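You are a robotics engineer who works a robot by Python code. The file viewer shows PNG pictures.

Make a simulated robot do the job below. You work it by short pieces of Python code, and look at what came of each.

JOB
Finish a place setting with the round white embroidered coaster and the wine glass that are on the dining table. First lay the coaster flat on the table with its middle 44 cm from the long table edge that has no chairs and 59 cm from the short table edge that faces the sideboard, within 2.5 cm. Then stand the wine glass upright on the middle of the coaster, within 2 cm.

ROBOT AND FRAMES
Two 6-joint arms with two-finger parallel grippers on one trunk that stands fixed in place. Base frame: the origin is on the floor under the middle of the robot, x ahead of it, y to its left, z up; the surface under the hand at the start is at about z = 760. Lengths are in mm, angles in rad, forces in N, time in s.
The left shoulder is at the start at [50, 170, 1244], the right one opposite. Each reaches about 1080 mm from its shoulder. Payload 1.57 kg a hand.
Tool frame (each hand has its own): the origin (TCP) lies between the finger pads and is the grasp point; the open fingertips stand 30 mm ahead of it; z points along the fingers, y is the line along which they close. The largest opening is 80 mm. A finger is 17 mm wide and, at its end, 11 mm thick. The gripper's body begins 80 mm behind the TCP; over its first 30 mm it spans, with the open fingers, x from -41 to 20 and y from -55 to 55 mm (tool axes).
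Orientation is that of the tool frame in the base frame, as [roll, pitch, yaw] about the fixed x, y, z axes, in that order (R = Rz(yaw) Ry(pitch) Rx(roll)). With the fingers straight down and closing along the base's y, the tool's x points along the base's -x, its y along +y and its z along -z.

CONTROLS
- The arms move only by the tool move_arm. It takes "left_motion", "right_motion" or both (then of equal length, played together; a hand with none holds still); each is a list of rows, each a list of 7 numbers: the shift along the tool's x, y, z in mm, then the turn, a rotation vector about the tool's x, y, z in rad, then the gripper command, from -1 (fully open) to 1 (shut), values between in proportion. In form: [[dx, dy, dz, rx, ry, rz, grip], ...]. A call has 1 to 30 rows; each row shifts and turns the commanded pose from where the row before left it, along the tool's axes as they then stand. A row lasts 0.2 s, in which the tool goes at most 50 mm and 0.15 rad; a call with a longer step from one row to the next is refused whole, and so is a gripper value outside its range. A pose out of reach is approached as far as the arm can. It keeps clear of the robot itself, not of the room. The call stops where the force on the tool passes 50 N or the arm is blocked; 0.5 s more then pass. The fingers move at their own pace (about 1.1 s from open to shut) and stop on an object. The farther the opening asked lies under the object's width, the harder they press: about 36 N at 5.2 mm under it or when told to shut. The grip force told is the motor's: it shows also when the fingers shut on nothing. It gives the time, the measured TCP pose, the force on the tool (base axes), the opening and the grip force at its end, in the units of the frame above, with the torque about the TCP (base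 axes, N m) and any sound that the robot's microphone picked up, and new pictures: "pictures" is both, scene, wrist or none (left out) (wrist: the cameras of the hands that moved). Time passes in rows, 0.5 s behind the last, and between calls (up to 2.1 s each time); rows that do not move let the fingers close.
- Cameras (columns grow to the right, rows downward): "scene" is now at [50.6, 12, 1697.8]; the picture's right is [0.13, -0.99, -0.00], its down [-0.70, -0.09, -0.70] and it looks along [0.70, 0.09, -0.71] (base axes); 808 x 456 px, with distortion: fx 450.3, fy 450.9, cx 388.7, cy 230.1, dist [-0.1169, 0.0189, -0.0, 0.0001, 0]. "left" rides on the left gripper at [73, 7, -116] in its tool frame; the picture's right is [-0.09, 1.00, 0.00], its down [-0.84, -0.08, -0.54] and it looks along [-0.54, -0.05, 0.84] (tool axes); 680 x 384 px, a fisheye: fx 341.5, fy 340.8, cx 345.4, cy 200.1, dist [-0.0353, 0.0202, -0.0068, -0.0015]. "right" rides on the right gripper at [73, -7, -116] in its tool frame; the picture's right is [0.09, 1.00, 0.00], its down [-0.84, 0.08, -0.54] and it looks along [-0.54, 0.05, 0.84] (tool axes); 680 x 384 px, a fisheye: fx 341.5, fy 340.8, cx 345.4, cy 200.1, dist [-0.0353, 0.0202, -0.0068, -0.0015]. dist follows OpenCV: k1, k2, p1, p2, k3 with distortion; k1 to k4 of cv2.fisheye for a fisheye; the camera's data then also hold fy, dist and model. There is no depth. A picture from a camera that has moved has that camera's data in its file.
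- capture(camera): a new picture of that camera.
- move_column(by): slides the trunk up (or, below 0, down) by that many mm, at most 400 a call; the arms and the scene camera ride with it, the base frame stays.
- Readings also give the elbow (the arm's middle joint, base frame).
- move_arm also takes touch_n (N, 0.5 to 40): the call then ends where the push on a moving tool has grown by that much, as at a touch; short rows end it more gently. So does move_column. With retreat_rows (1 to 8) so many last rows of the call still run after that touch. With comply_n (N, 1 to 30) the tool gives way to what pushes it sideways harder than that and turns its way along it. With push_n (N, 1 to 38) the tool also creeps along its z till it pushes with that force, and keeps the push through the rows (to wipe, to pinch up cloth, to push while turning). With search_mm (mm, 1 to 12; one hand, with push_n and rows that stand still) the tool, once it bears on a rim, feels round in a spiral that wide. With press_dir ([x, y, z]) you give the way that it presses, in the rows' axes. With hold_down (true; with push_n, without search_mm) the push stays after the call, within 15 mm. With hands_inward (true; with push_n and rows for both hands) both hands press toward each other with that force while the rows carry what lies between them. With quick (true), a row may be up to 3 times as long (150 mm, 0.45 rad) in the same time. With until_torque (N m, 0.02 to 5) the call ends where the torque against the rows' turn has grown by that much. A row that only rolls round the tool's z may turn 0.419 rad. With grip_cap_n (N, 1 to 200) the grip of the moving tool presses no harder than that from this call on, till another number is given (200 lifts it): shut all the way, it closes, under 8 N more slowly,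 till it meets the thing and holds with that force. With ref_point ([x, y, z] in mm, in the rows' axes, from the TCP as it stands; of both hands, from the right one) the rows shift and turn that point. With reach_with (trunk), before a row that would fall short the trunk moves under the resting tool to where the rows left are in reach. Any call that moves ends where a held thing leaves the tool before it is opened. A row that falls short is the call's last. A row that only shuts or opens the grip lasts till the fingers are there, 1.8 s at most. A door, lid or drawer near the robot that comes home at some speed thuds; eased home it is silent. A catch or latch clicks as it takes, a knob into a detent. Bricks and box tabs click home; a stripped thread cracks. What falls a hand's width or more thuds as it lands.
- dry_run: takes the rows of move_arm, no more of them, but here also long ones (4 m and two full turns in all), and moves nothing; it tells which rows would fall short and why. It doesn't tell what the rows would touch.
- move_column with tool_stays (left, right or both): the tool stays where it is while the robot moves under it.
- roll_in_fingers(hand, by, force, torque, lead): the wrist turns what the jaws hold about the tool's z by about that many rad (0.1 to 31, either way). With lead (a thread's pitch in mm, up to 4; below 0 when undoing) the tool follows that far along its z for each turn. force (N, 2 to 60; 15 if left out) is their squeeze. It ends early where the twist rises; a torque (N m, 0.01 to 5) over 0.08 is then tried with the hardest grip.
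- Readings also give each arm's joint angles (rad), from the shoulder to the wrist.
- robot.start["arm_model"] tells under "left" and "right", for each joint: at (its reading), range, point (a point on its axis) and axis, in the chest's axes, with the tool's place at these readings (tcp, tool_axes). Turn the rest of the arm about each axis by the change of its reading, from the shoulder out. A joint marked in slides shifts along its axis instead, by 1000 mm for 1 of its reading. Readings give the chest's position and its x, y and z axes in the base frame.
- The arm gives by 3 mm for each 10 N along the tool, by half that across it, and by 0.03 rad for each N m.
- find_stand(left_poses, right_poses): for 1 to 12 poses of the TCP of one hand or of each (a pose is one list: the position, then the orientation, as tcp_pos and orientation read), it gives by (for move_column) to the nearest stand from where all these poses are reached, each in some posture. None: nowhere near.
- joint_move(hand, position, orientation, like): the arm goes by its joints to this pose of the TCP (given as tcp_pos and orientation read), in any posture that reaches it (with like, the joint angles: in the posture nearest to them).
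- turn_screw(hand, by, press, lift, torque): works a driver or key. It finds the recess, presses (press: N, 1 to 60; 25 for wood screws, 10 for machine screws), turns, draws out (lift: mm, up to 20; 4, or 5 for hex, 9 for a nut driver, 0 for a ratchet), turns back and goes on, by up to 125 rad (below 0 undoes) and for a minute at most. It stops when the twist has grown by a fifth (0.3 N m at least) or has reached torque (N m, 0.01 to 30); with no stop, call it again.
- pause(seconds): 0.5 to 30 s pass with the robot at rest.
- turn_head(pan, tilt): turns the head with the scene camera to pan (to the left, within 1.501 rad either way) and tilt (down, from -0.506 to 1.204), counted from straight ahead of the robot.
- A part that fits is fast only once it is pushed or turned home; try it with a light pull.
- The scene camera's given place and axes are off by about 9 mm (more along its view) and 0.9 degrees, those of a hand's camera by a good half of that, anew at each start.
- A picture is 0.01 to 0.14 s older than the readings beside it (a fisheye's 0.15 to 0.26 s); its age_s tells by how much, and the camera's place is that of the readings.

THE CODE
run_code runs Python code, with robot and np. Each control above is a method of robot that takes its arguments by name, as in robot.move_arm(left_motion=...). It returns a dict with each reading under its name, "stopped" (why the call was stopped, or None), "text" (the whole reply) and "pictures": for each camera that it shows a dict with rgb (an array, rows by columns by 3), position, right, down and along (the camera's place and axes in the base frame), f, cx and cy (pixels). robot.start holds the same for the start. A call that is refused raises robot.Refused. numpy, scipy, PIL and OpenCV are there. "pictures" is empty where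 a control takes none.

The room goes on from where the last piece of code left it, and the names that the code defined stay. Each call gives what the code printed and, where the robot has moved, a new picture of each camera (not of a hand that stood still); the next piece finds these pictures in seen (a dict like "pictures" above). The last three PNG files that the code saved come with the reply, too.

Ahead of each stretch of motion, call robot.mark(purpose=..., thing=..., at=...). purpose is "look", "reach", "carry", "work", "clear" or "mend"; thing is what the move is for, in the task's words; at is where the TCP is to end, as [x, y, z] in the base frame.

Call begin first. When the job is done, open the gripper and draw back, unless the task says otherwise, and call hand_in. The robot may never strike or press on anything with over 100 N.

Request:
begin()

```text
The code runs in /workdir/runs/start0.
t: 0.0
left_tcp_pos: [793.8, 170.2, 1021.7]
left_orientation: [-3.141, 0.0, -3.141]
left_ft_force: [0.3, 0.0, -0.6]
left_ft_torque: [0.0, 0.01, 0.0]
left_opening: 80.0
left_finger_force: 0.0
left_joint angles: [0.0, 0.0, 0.155, 0.187, 0.0, -1.571, 0.0]
left_elbow: [692.7, 168.8, 1243.2]
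right_tcp_pos: [640.2, -179.1, 1022.8]
right_orientation: [-3.141, 0.0, -3.14]
right_ft_force: [0.4, -0.4, 1.1]
right_ft_torque: [0.02, 0.01, -0.02]
right_opening: 80.0
right_finger_force: 0.0
right_joint angles: [0.017, 0.0, 0.079, 0.11, 0.0, -1.571, -0.017]
right_elbow: [540.1, -177.1, 1243.0]
trunk travel left (down, up): [-749.0, 221.0]
chest position: [0.1, 1.3, 1243.8]
chest axes: [[1.0, 0.0004, -0.0007], [-0.0004, 1.0, 0.0], [0.0007, 0.0, 1.0]]
head pan, tilt: [0.133, 0.789]
at 0 s; pictures: scene, right, left
```

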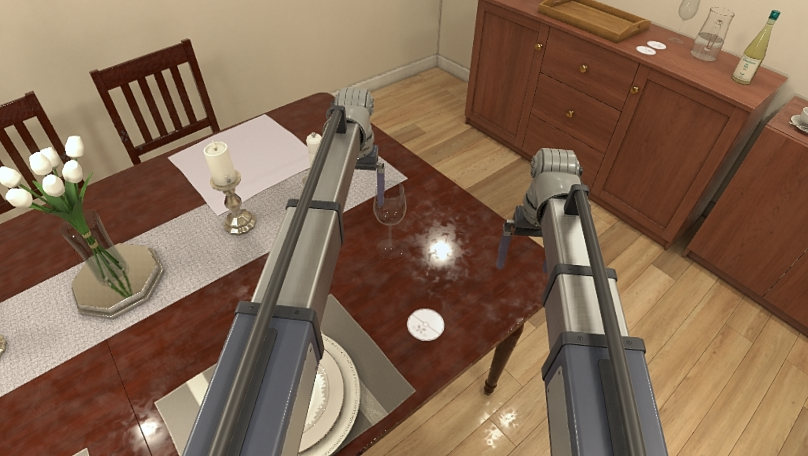

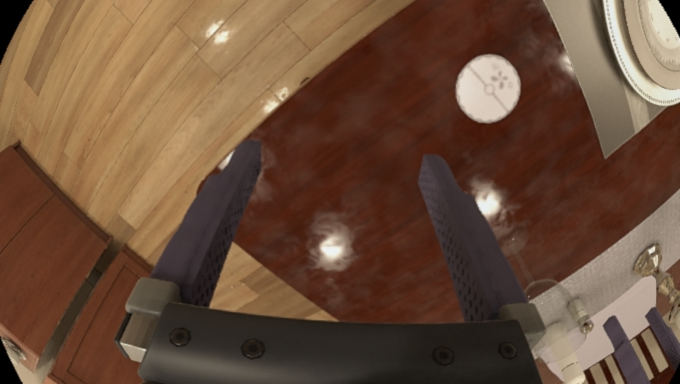

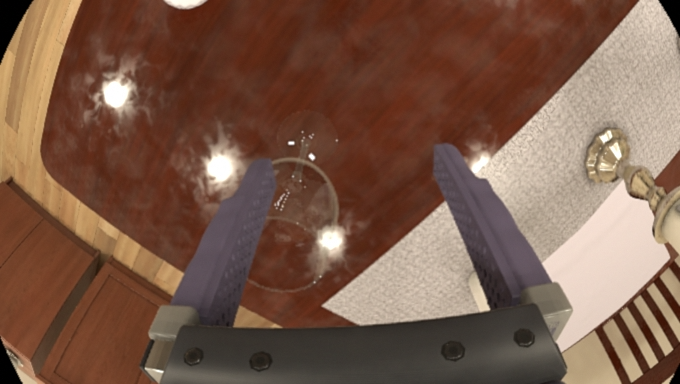

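```python
import cv2, json
from PIL import Image
S=robot.start
print(S.keys())
for k,v in S['pictures'].items():
    print(k,{a:(b if a!='rgb' else b.shape) for a,b in v.items()})
print(S['arm_model'])
def save(im,name,sc=1,box=None):
    if box: im=im[box[1]:box[3],box[0]:box[2]]
    Image.fromarray(cv2.resize(im,None,fx=sc,fy=sc,interpolation=cv2.INTER_CUBIC)).save(name)
save(S['pictures']['scene']['rgb'],'s0.png',2)
save(S['pictures']['left']['rgb'],'l0.png',2)
save(S['pictures']['right']['rgb'],'r0.png',2)
```

```text
dict_keys(['stopped', 'text', 't', 'left_tcp_pos', 'left_orientation', 'left_ft_force', 'left_ft_torque', 'left_opening', 'left_finger_force', 'left_joint angles', 'left_elbow', 'right_tcp_pos', 'right_orientation', 'right_ft_force', 'right_ft_torque', 'right_opening', 'right_finger_force', 'right_joint angles', 'right_elbow', 'trunk travel left (down, up)', 'chest position', 'chest axes', 'head pan, tilt', 'pictures', 'arm_model'])
scene {'position': array([  50.6,   12. , 1697.8]), 'right': array([ 1.335e-01, -9.910e-01, -1.000e-04]), 'down': array([-0.7039, -0.0947, -0.704 ]), 'along': array([ 0.6977,  0.094 , -0.7102]), 'f': 450.3, 'cx': 388.7, 'cy': 230.1, 'fy': 450.9, 'dist': array([-1.169e-01,  1.890e-02, -0.000e+00,  1.000e-04,  0.000e+00]), 'model': 'radial', 'age_s': 0.04, 'rgb': (456, 808, 3)}
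right {'position': array([ 566.1, -187.6, 1138.2]), 'right': array([-0.0941,  0.9956,  0.0011]), 'down': array([0.8368, 0.0784, 0.5419]), 'along': array([ 0.5394,  0.0519, -0.8404]), 'f': 341.5, 'cx': 345.4, 'cy': 200.1, 'fy': 340.8, 'dist': array([-0.0353,  0.0202, -0.0068, -0.0015]), 'model': 'fisheye', 'age_s': 0.222, 'rgb': (384, 680, 3)}
left {'position': array([ 719.7,  176.4, 1139. ]), 'right': array([ 9.280e-02,  9.957e-01, -9.000e-04]), 'down': array([ 0.8377, -0.0775,  0.5406]), 'along': array([ 0.5383, -0.051 , -0.8412]), 'f': 341.5, 'cx': 345.4, 'cy': 200.1, 'fy': 340.8, 'dist': array([-0.0353,  0.0202, -0.0068, -0.0015]), 'model': 'fisheye', 'age_s': 0.164, 'rgb': (384, 680, 3)}
{'left': {'at': [0.0, 0.0, 0.15516, 0.18745, 0.0, -1.5708, 0.0], 'range': [[-1.8675, 1.8675], [0.0, 0.0], [0.0, 0.24435], [0.0, 0.24435], [-2.86234, 2.86234], [-2.00713, 2.00713], [-3.00197, 3.00197]], 'point': [[49.2, 170.0, -109.3], [49.1, 170.0, 0.7], [484.2, 170.0, 1.0], [691.7, 170.0, 1.2], [691.7, 170.0, 1.2], [791.7, 170.0, 1.2], [791.7, 170.0, -63.8]], 'axis': [[-0.0007, 0.0, 1.0], [0.0, 0.0, 0.0], [1.0, 0.0, 0.0007], [1.0, 0.0, 0.0007], [-1.0, 0.0, -0.0007], [0.0, -1.0, 0.0], [-0.0007, 0.0, 1.0]], 'slides': [False, False, True, True, False, False, False], 'tcp': [791.8, 170.0, -218.8], 'tool_axes': [[-1.0, 0.0, -0.0007], [0.0, 1.0, 0.0], [0.0007, 0.0, -1.0]]}, 'right': {'at': [0.0171, 0.0, 0.07854, 0.11065, 0.00017, -1.57062, -0.01763], 'range': [[-1.8675, 1.8675], [0.0, 0.0], [0.0, 0.24435], [0.0, 0.24435], [-2.86234, 2.86234], [-2.00713, 2.00713], [-3.00197, 3.00197]], 'point': [[49.2, -170.0, -109.3], [49.1, -170.0, 0.7], [407.6, -176.1, 1.0], [538.2, -178.4, 1.1], [538.2, -178.4, 1.1], [638.2, -180.1, 1.1], [638.2, -180.1, -63.9]], 'axis': [[0.0007, 0.0, -1.0], [0.0, 0.0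, 0.0], [0.9999, -0.0171, 0.0007], [0.9999, -0.0171, 0.0007], [0.9999, -0.0171, 0.0007], [-0.0171, -0.9999, -0.0001], [0.0009, 0.0001, -1.0]], 'slides': [False, False, True, True, False, False, False], 'tcp': [638.4, -180.1, -218.9], 'tool_axes': [[-1.0, -0.0005, -0.0009], [-0.0005, 1.0, 0.0001], [0.0009, 0.0001, -1.0]]}}
at 0 s; pictures: s0.png, l0.png, r0.png
```

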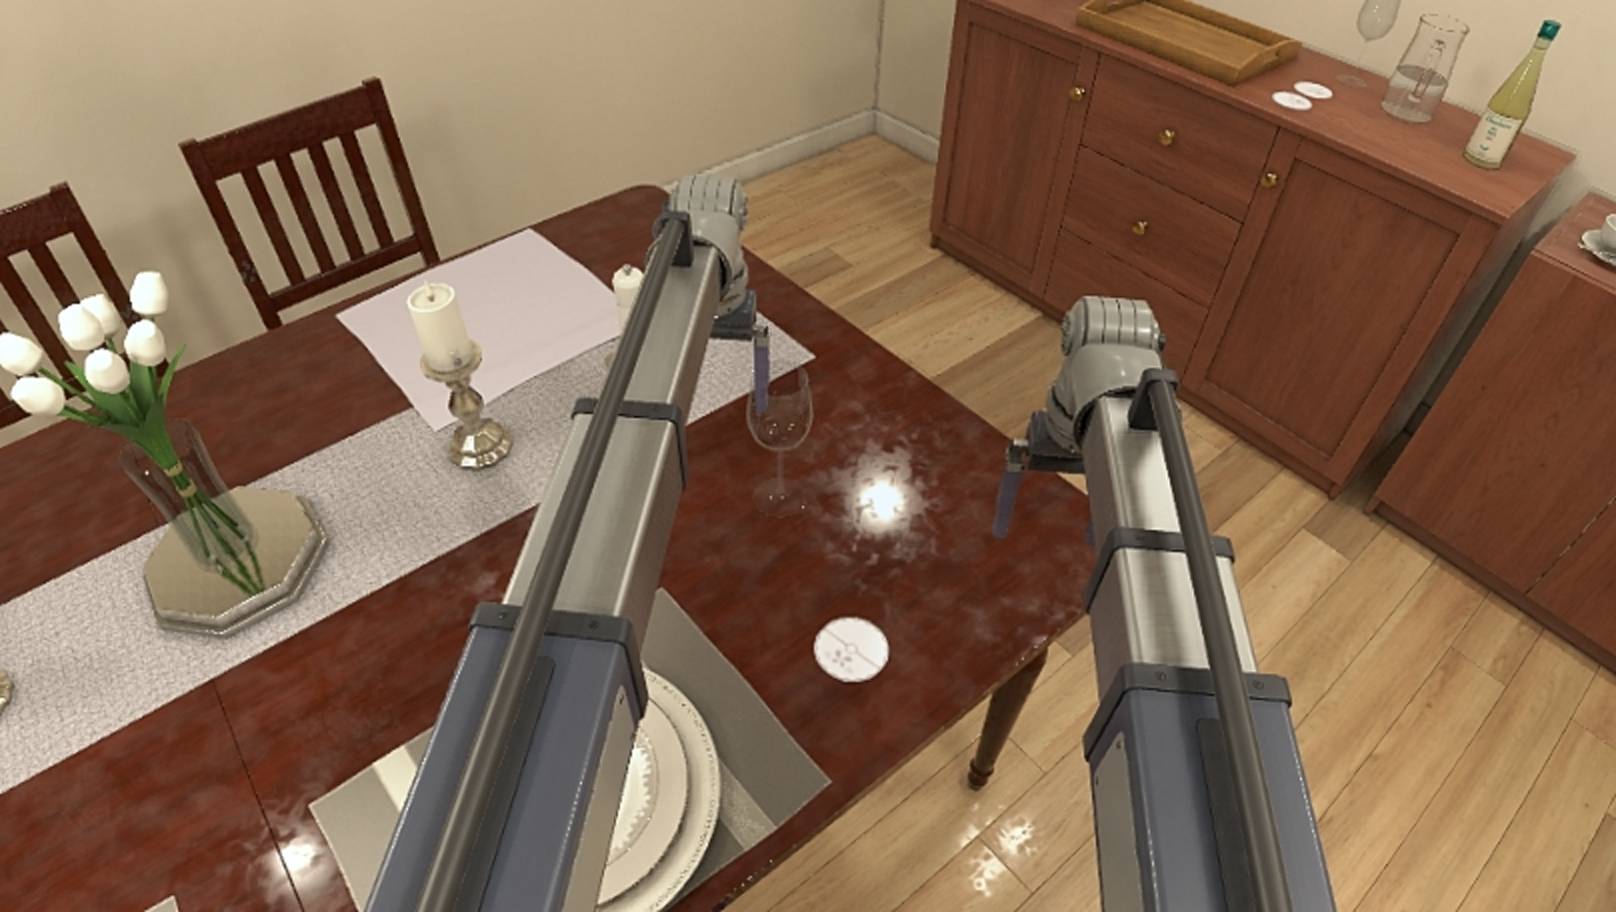

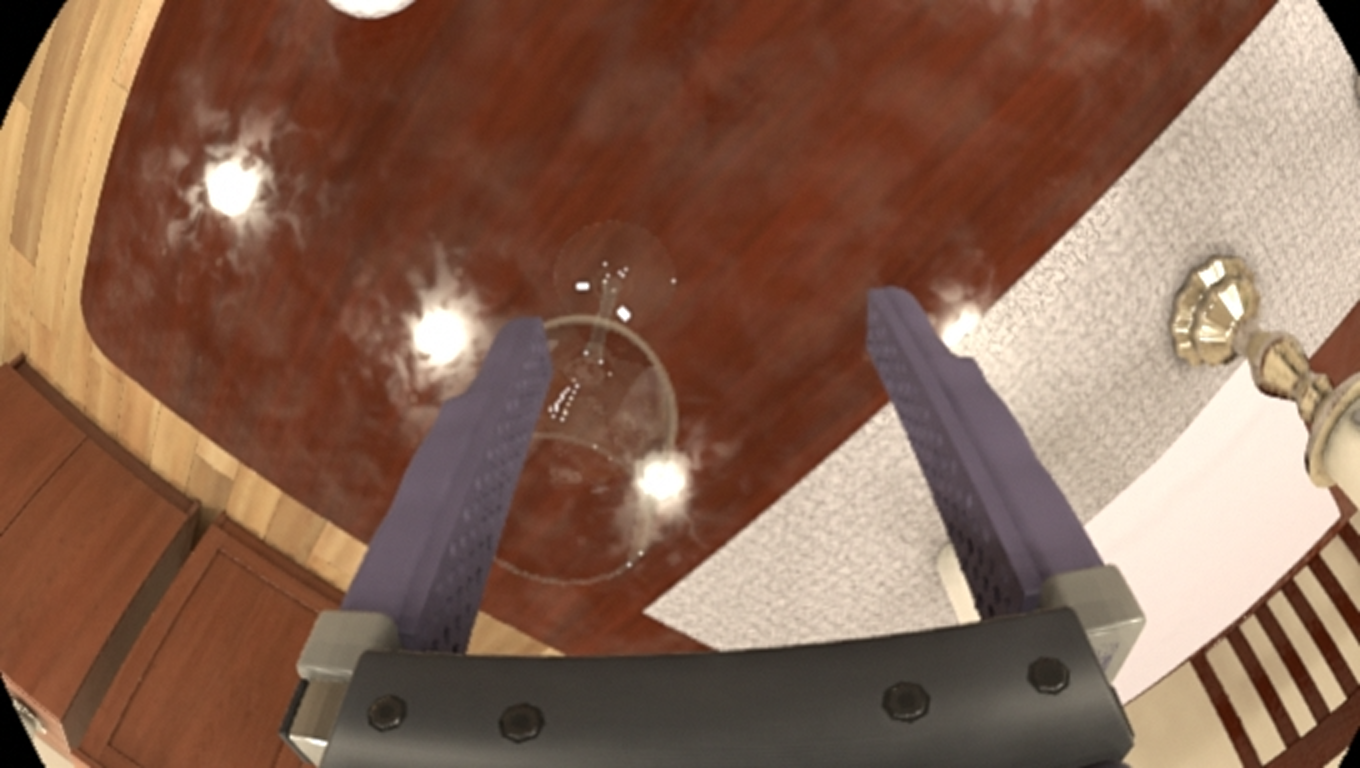

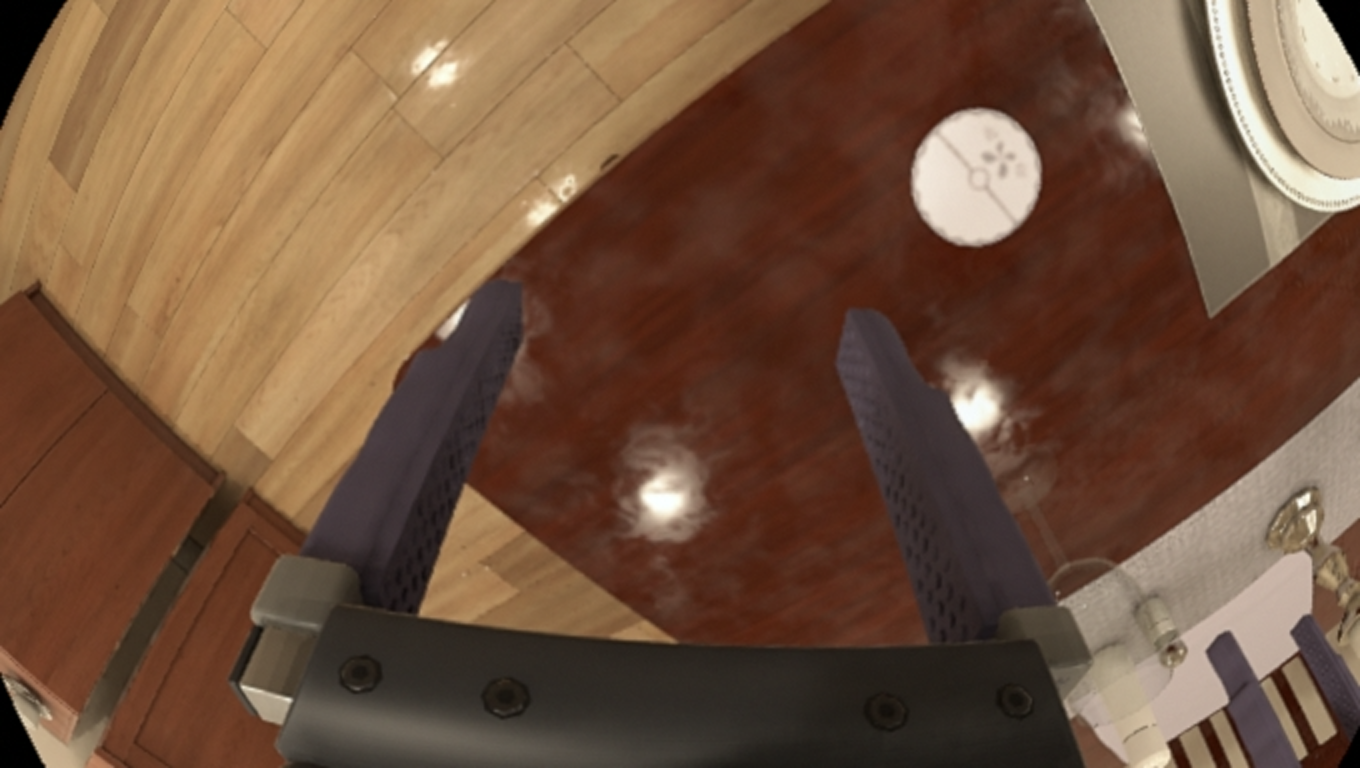

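```python
from scipy.spatial.transform import Rotation as Rot
np.set_printoptions(precision=1,suppress=True,linewidth=160)
def Kof(c): return np.array([[c['f'],0,c['cx']],[0,c.get('fy',c['f']),c['cy']],[0,0,1.]])
def Rof(c):
    M=np.array([c['right'],c['down'],c['along']],float).T
    u,s,vt=np.linalg.svd(M); return u@vt
def rays(c,uv):
    uv=np.array(uv,float).reshape(-1,1,2)
    if c['model']=='fisheye': n=cv2.fisheye.undistortPoints(uv,Kof(c),np.array(c['dist'],float))
    else: n=cv2.undistortPointsIter(uv,Kof(c),np.array(c['dist'],float),None,None,(3,100,1e-9))
    n=n.reshape(-1,2); d=np.c_[n,np.ones(len(n))]@Rof(c).T
    return d/np.linalg.norm(d,axis=1)[:,None]
def onz(c,uv,z=760):
    d=rays(c,uv); p=np.array(c['position'],float)
    return p+d*((z-p[2])/d[:,2])[:,None]
def proj(c,P):
    P=np.array(P,float).reshape(-1,3); q=(P-c['position'])@Rof(c)
    if c['model']=='fisheye':
        r=np.hypot(q[:,0],q[:,1])+1e-9; th=np.arctan2(r,q[:,2]); k=c['dist']
        td=th*(1+k[0]*th**2+k[1]*th**4+k[2]*th**6+k[3]*th**8)
        uv=np.c_[c['f']*td*q[:,0]/r+c['cx'],c['fy']*td*q[:,1]/r+c['cy']]
        uv[th>1.45]=-1e3
        return uv
    x=q[:,0]/q[:,2];y=q[:,1]/q[:,2];k=c['dist'];r2=x*x+y*y
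    g=1+k[0]*r2+k[1]*r2**2+k[4]*r2**3
    xd=x*g+2*k[2]*x*y+k[3]*(r2+2*x*x); yd=y*g+k[2]*(r2+2*y*y)+2*k[3]*x*y
    uv=np.c_[c['f']*xd+c['cx'],c['fy']*yd+c['cy']]; uv[(q[:,2]<=0)|(r2>2.5)]=-1e3
    return uv
def ortho(c,xr=(100,1400),yr=(-500,1000),z=760,mm=1.5,grid=100):
    xs=np.arange(xr[1],xr[0],-mm); ys=np.arange(yr[1],yr[0],-mm)
    X,Y=np.meshgrid(xs,ys,indexing='ij')
    uv=proj(c,np.c_[X.ravel(),Y.ravel(),np.full(X.size,z)]).reshape(*X.shape,2).astype(np.float32)
    im=cv2.remap(c['rgb'],uv[...,0],uv[...,1],cv2.INTER_CUBIC).copy()
    if grid:
        ov=im.copy()
        for x in range(int(np.ceil(xr[0]/grid))*grid,int(xr[1])+1,grid):
            r=int(round((xr[1]-x)/mm)); cv2.line(ov,(0,r),(im.shape[1],r),(0,255,255),1); cv2.putText(im,str(x),(2,r-2),0,0.4,(0,255,0),1);cv2.putText(ov,str(x),(2,r-2),0,0.4,(0,255,0),1)
        for y in range(int(np.ceil(yr[0]/grid))*grid,int(yr[1])+1,grid):
            r=int(round((yr[1]-y)/mm)); cv2.line(ov,(r,0),(r,im.shape[0]),(0,255,255),1); cv2.putText(im,str(y),(r+2,12),0,0.4,(0,255,0),1);cv2.putText(ov,str(y),(r+2,12),0,0.4,(0,255,0),1)
        im=cv2.addWeighted(im,0.7,ov,0.3,0)
    return im
P0=S['pictures']
for k in P0: Image.fromarray(ortho(P0[k])).save(f'o_{k}.png')
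print(onz(P0['scene'],[[425.5,324.7],[390,249]]))
print(onz(P0['right'],[[488,88.5],[513,240]]))
print(onz(P0['left'],[[307.5,139]]))
```

```text
[[662.2   3.9 760. ]
 [898.2 122.5 760. ]]
[[635.1  -9.9 760. ]
 [859.3 108.1 760. ]]
[[871.  116.2 760. ]]
at 0 s; pictures: o_scene.png, o_right.png, o_left.png
```

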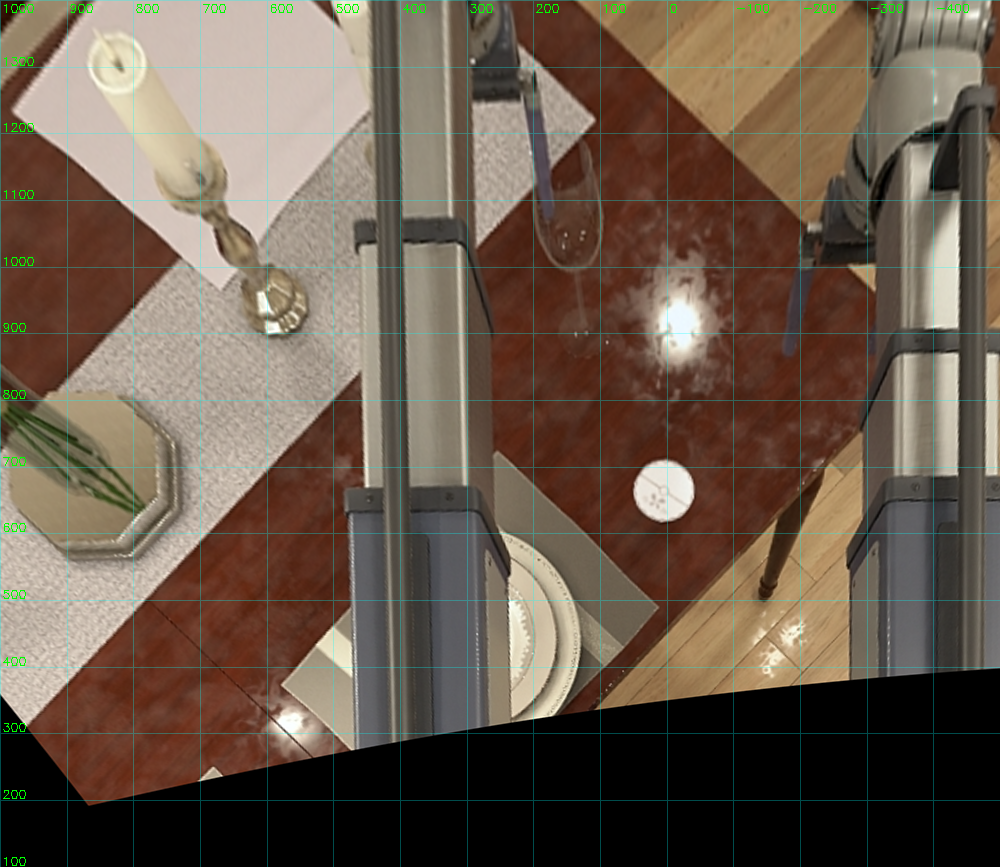

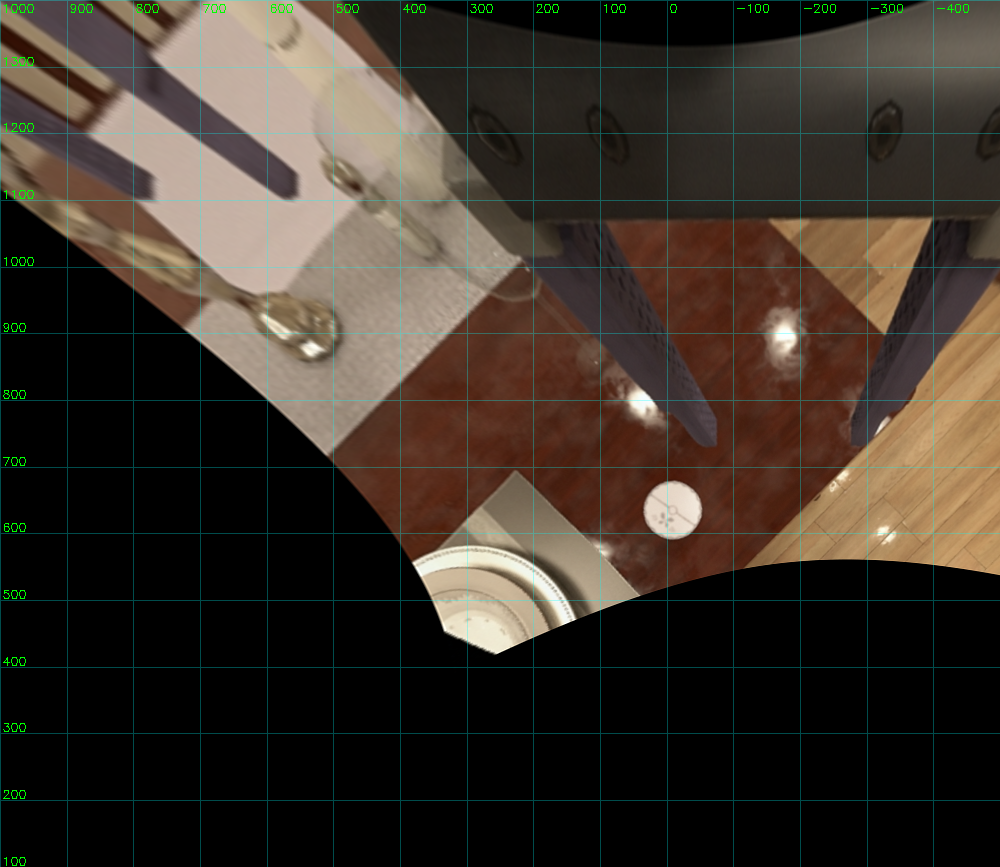

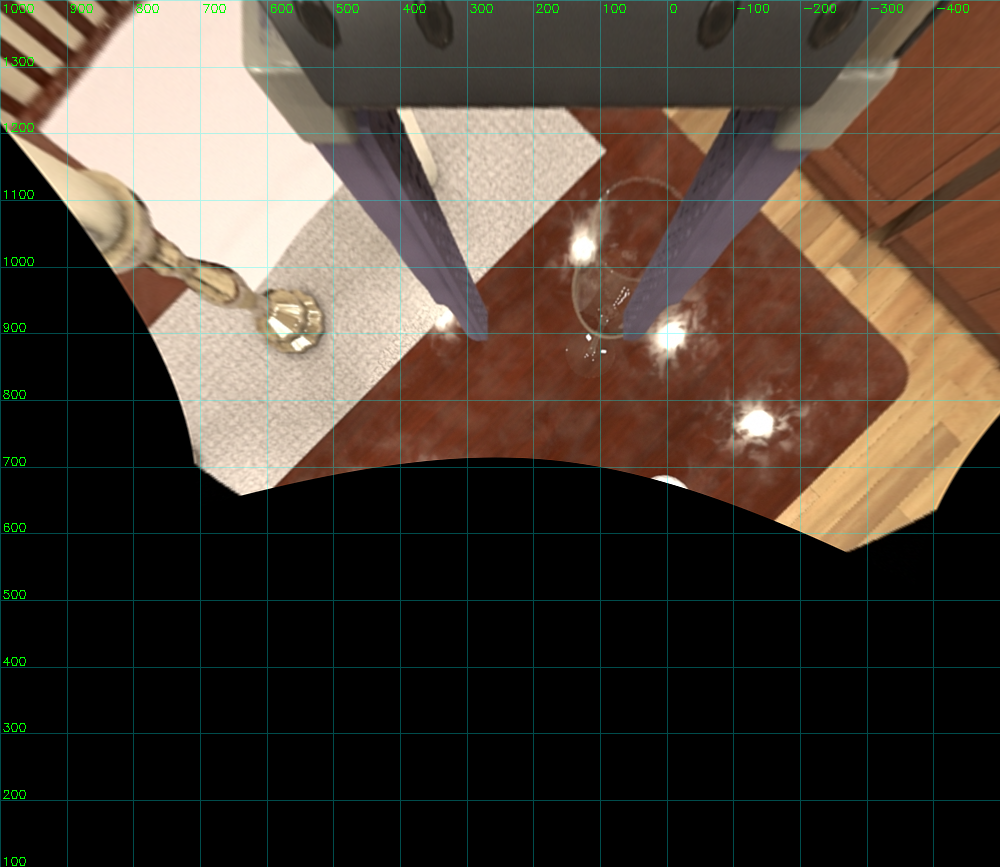

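```python
def cap(cam,n=6):
    cs=[robot.capture(camera=cam)['pictures'][cam] for i in range(n)]
    c=dict(cs[-1]); c['rgb']=np.clip(np.mean([x['rgb'].astype(float) for x in cs],0)+.5,0,255).astype(np.uint8); return c
A={k:cap(k) for k in ['scene','left','right']}
for k in A: print(k,A[k]['position'],A[k]['along']*100)
save(A['scene']['rgb'],'a.png',6,(340,160,480,360))
save(A['right']['rgb'],'b.png',8,(440,40,540,140))
save(A['left']['rgb'],'c.png',5,(210,90,380,310))
```

```text
scene [  50.6   12.  1697.8] [ 69.8   9.4 -71. ]
left [ 719.7  176.4 1139. ] [ 53.8  -5.1 -84.1]
right [ 566.1 -187.6 1138.2] [ 53.9   5.2 -84. ]
at 0 s; pictures: a.png, b.png, c.png
```

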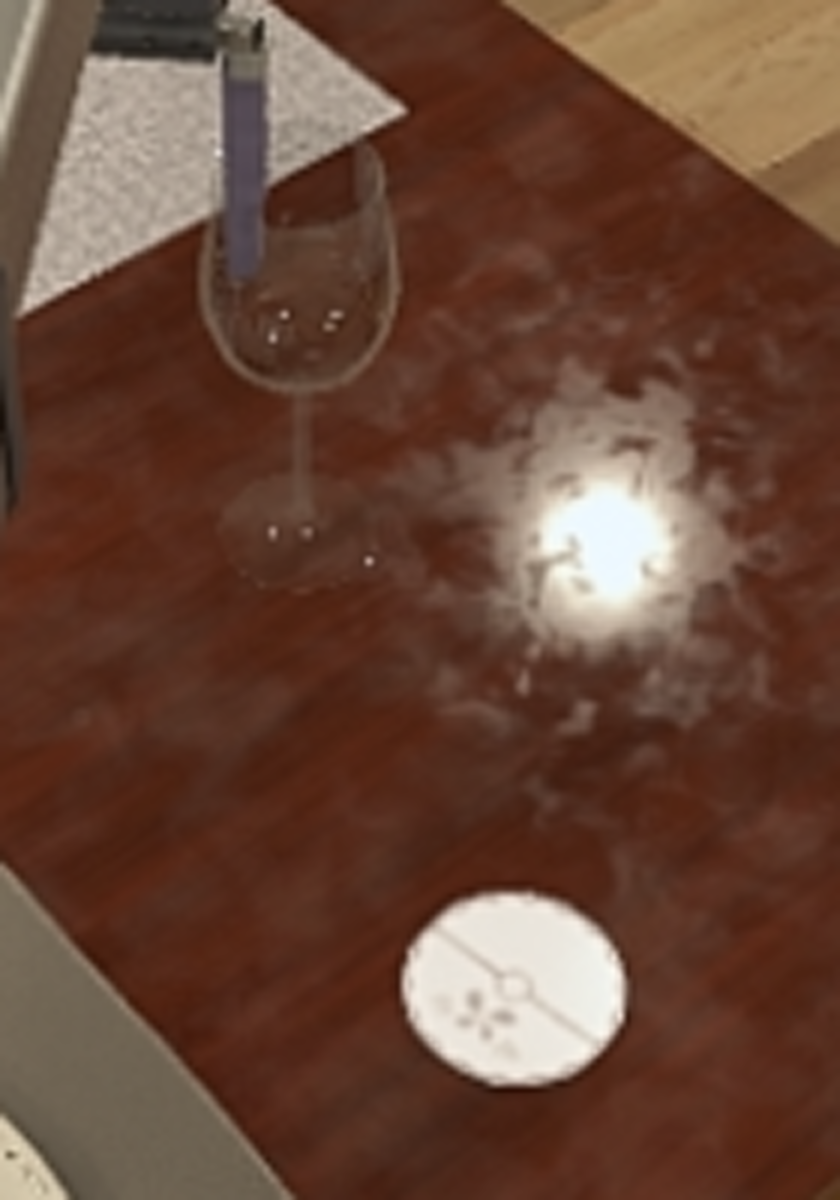

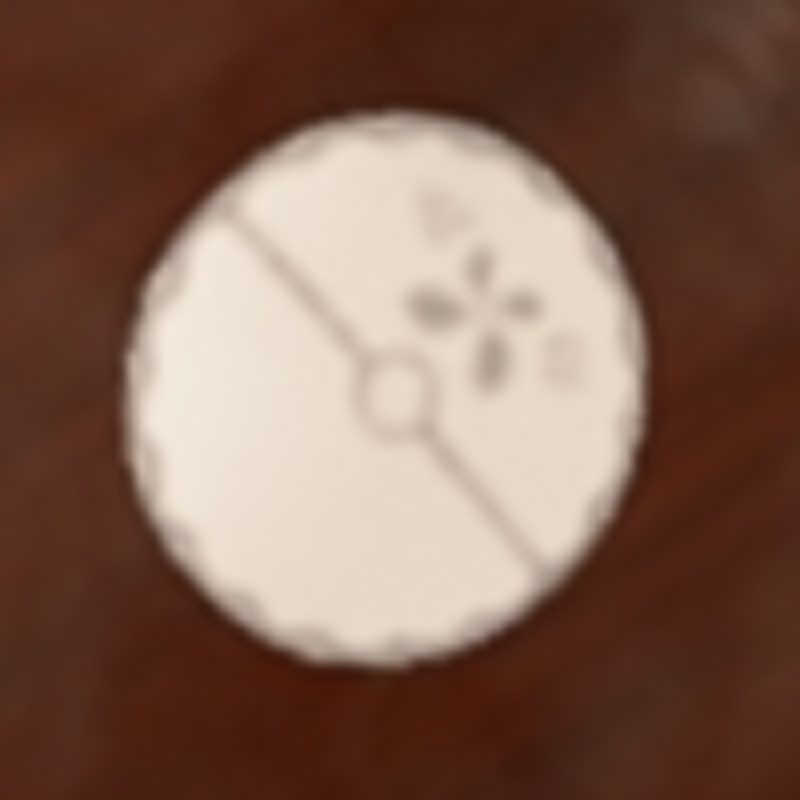

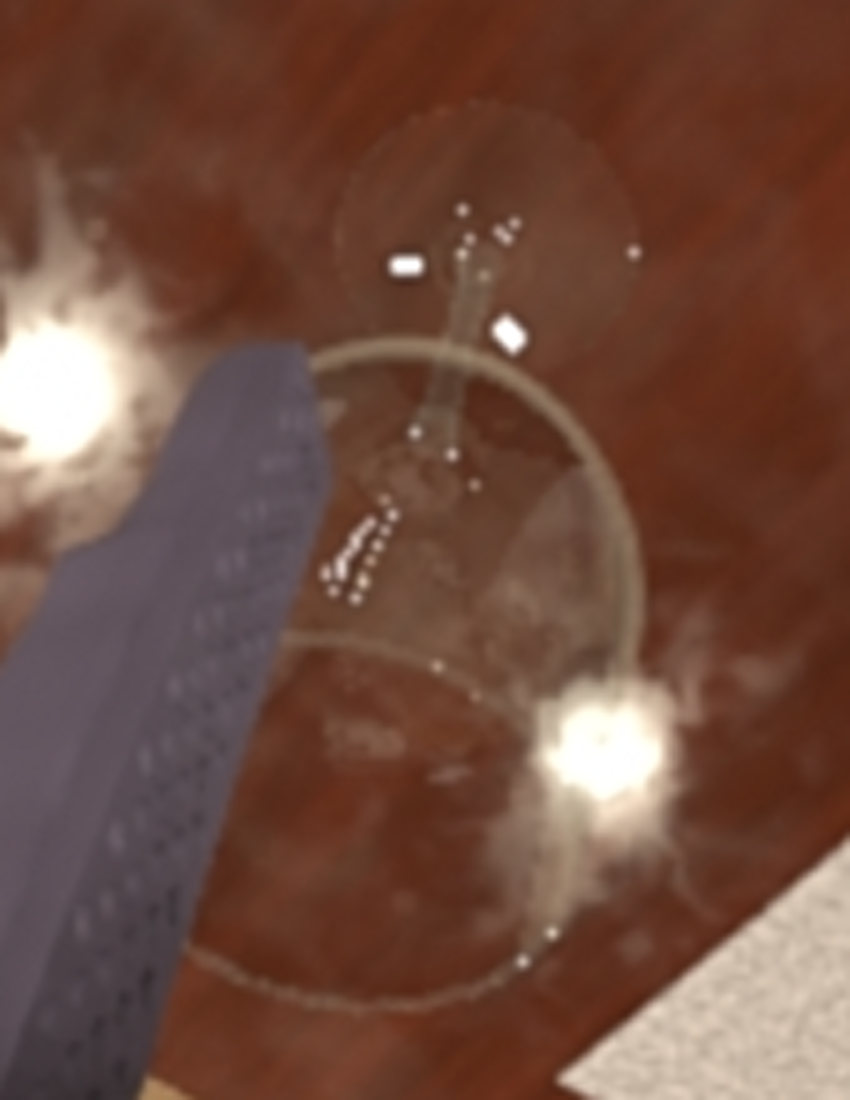

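```python
from scipy.ndimage import map_coordinates, gaussian_filter
from scipy.optimize import least_squares
def edgepts(c,P,w=5,ch=None,minG=3,sign=0):
    uv=proj(c,P); t=np.gradient(uv,axis=0); t/=np.linalg.norm(t,axis=1)[:,None]+1e-9; n=np.c_[-t[:,1],t[:,0]]
    g=c['rgb'].astype(float); g=g[...,1] if ch is None else g@np.array(ch)
    g=gaussian_filter(g,0.6); s=np.arange(-w,w+.01,.25); out=[]
    H,W=g.shape
    for p,nn,tt in zip(uv,n,t):
        if not(3<p[0]<W-4 and 3<p[1]<H-4): continue
        pr=0
        for o in(-1,0,1):
            q=p+o*tt+s[:,None]*nn; pr=pr+map_coordinates(g,[q[:,1],q[:,0]],order=3,mode='nearest',prefilter=False)/3
        d=np.gradient(pr,s); d=np.abs(d) if sign==0 else d*sign
        i=np.argmax(d)
        if 0<i<len(s)-1 and d[i]>minG:
            k=0.5*(d[i-1]-d[i+1])/(d[i-1]-2*d[i]+d[i+1]); out.append(p+(s[i]+k*.25)*nn)
    return np.array(out)
def seg(a,b,n=15,z=760): return np.c_[np.linspace(a,b,n),np.full(n,z)]
def circ(cx,cy,r,z=760,n=40,a0=0,a1=2*np.pi):
    a=np.linspace(a0,a1,n,endpoint=False); return np.c_[cx+r*np.cos(a),cy+r*np.sin(a),np.full(n,z)]
def o2w(px,py): return (1400-1.5*py,1000-1.5*px)
G={'scene':{'long':[(o2w(610,700),o2w(800,497)),(o2w(835,461),o2w(858,436))],'short':[(o2w(605,25),o2w(790,210))],'run':[(o2w(40,712),o2w(355,378)),(o2w(482,243),o2w(510,213)),(o2w(560,157),o2w(590,127))],'matR':[(o2w(505,460),o2w(650,599))]},
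 'right':{'long':[(o2w(750,562),o2w(825,490))],'short':[(o2w(775,228),o2w(878,328))],'run':[(o2w(335,450),o2w(505,280))],'matR':[(o2w(521,477),o2w(580,536)),(o2w(615,571),o2w(635,590))],'matF':[(o2w(510,477),o2w(480,508))]},
 'left':{'long':[(o2w(780,515),o2w(890,407))],'short':[(o2w(665,112),o2w(695,143)),(o2w(770,217),o2w(890,338))],'run':[(o2w(282,480),o2w(425,335)),(o2w(485,272),o2w(598,158))]}}
E={}
for k in G:
    E[k]={}
    for f,ss in G[k].items():
        E[k][f]=np.vstack([e for e in [edgepts(A[k],seg(a,b,max(4,int(np.hypot(a[0]-b[0],a[1]-b[1])/12))),w=4) for a,b in ss] if len(e)])
E['scene']['co']=edgepts(A['scene'],circ(662,4,46),w=3)
E['right']['co']=edgepts(A['right'],circ(635,-9,44),w=4)
E['left']['co']=edgepts(A['left'],circ(643,4,45,n=120),w=4,minG=15)
def draw(c,pts,name,sc=2,box=None,curves=[]):
    im=cv2.resize(c['rgb'],None,fx=sc,fy=sc,interpolation=cv2.INTER_CUBIC)
    for p in pts: cv2.circle(im,(int((p[0]+.5)*sc),int((p[1]+.5)*sc)),1,(0,255,0),-1)
    for P in curves:
        for p in proj(c,P): cv2.circle(im,(int((p[0]+.5)*sc),int((p[1]+.5)*sc)),1,(0,255,255),-1)
    if box: im=im[box[1]*sc:box[3]*sc,box[0]*sc:box[2]*sc]
    Image.fromarray(im).save(name)
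for k in E:
    draw(A[k],np.vstack(list(E[k].values())),f'e_{k}.png')
    for f,e in E[k].items():
        W=onz(A[k],e)[:,:2]
        if f=='co':
            r=least_squares(lambda p:np.hypot(*(W-p[:2]).T)-p[2],[*W.mean(0),44],loss='soft_l1'); print(k,f,r.x,len(W))
        else:
            m=W.mean(0); vt=np.linalg.svd(W-m)[2]; print(k,f,m,'ang %.2f'%(np.degrees(np.arctan2(vt[0,1],vt[0,0]))%180),'rms %.2f'%np.std((W-m)@vt[1]),len(W))
```

```text
scene long [534.5 -80.8] ang 136.25 rms 0.71 37
scene short [1222.4  -45.8] ang 45.62 rms 0.19 32
scene run [664.2 629.2] ang 136.77 rms 0.19 67
scene matR [608.3 131.9] ang 45.60 rms 0.97 25
scene co [664.5   4.7  45.4] 40
right long [ 612.7 -179.8] ang 134.18 rms 1.34 12
right short [ 983.1 -239.7] ang 45.38 rms 0.10 17
right run [854.3 373.2] ang 135.22 rms 0.27 30
right matR [609.9 139.8] ang 44.60 rms 0.71 14
right matF [662.3 260.2] ang 135.20 rms 0.23 5
right co [635.3  -8.5  43.4] 40
left long [ 709.1 -251.2] ang 134.70 rms 0.11 19
left short [1025.3 -199. ] ang 44.21 rms 1.61 26
left run [917.2 345.2] ang 135.26 rms 0.10 45
left co [644.2   6.1  43.4] 23
at 0 s; pictures: e_scene.png, e_right.png, e_left.png
```

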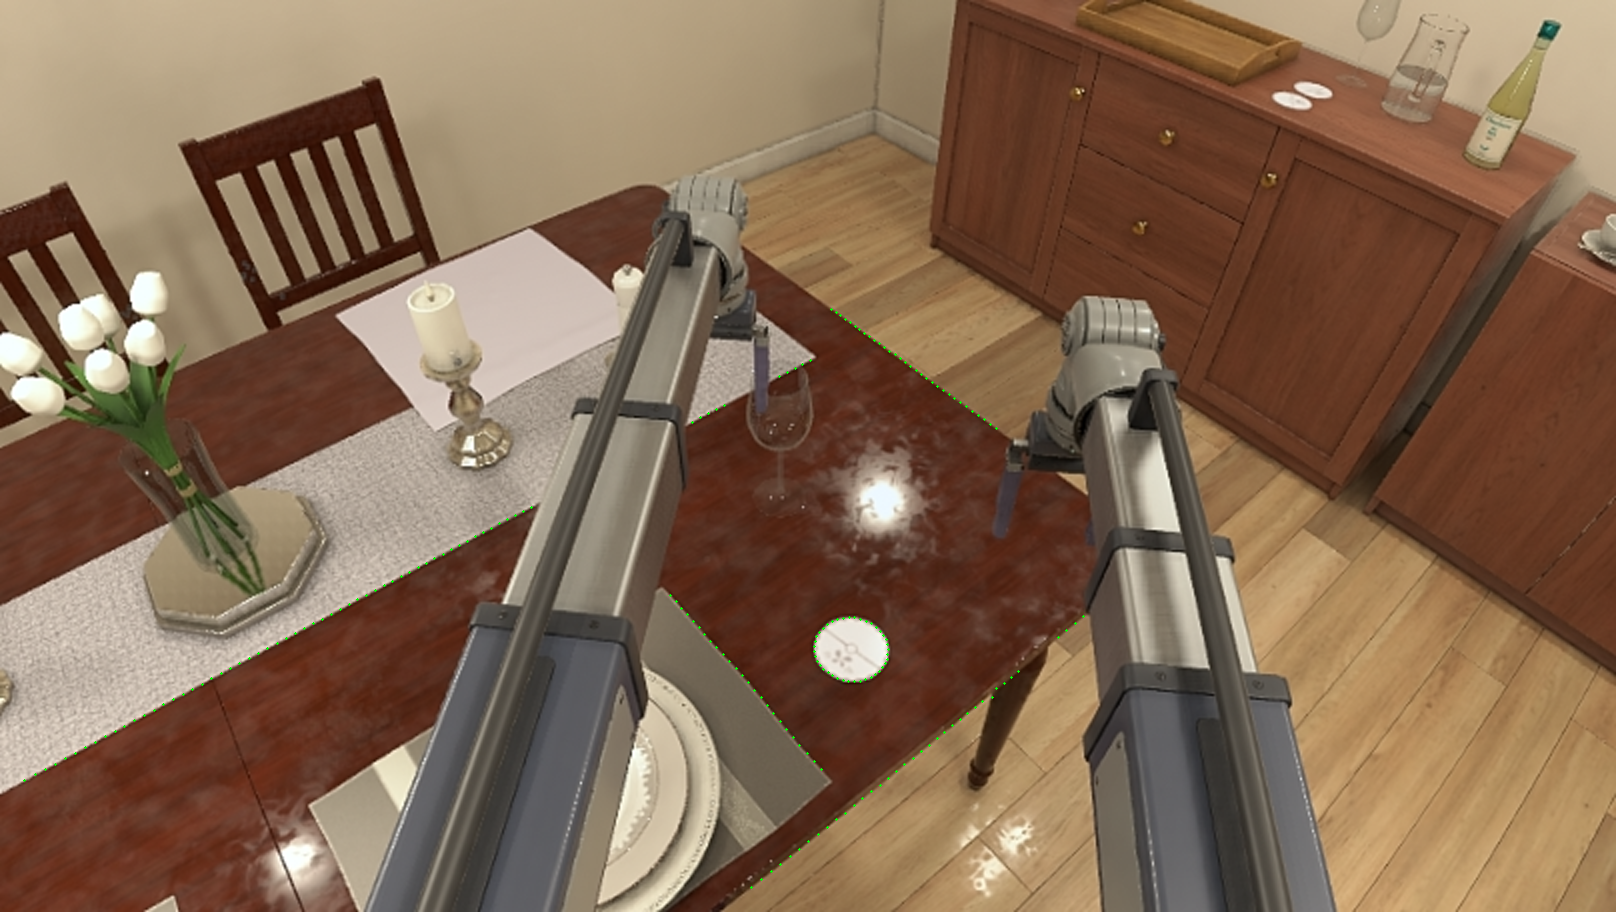

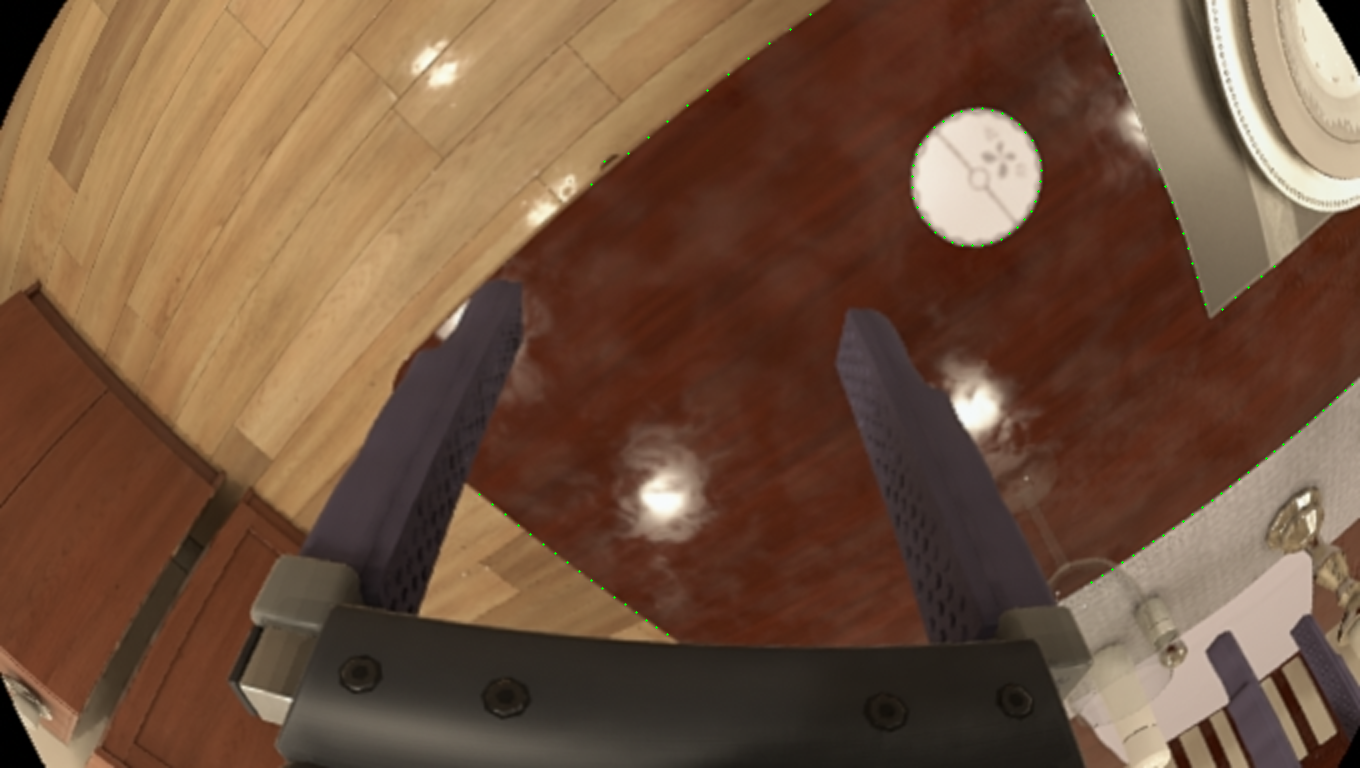

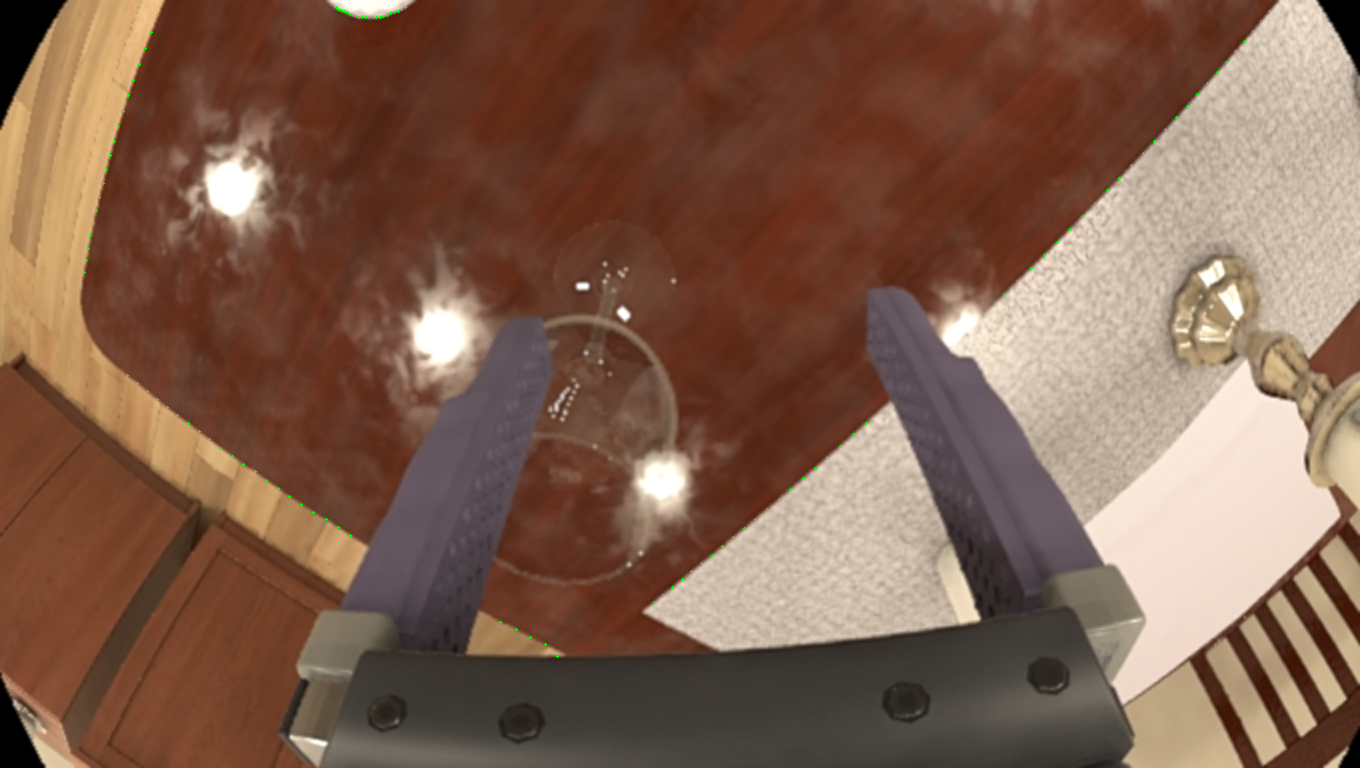

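```python
def pose(r,h): return np.array(r[h+'_tcp_pos'],float),Rot.from_euler('xyz',r[h+'_orientation']).as_matrix()
def tips(r,h,op=None):
    p,R=pose(r,h); o=(r[h+'_opening'] if op is None else op)/2
    L=[[x,s*y,30] for s in(-1,1) for x in(-8.5,8.5) for y in(o,o+11)]
    return p+np.array(L)@R.T
def zoom(c,box,sc,curves=[],gain=1):
    im=cv2.resize(np.clip(c['rgb'][box[1]:box[3],box[0]:box[2]].astype(float)*gain,0,255).astype(np.uint8),None,fx=sc,fy=sc,interpolation=cv2.INTER_CUBIC)
    for P in curves:
        for p in proj(c,P): cv2.circle(im,(int((p[0]+.5-box[0])*sc),int((p[1]+.5-box[1])*sc)),2,(0,255,255),-1)
    return im
T=[tips(S,'left'),tips(S,'right')]
Image.fromarray(np.hstack([zoom(A['scene'],(360,170,400,220),12,T,1.5),zoom(A['scene'],(485,235,560,285),12,T,1.5)])).save('a.png')
Image.fromarray(np.vstack([np.hstack([zoom(A[k],(225,130,295,200),8,T,1.6),zoom(A[k],(405,130,475,200),8,T,1.6)]) for k in('left','right')])).save('b.png')
Image.fromarray(zoom(A['right'],(590,290,680,360),10,T,1.3)).save('c.png')
```

```text
at 0 s; pictures: a.png, b.png, c.png
```

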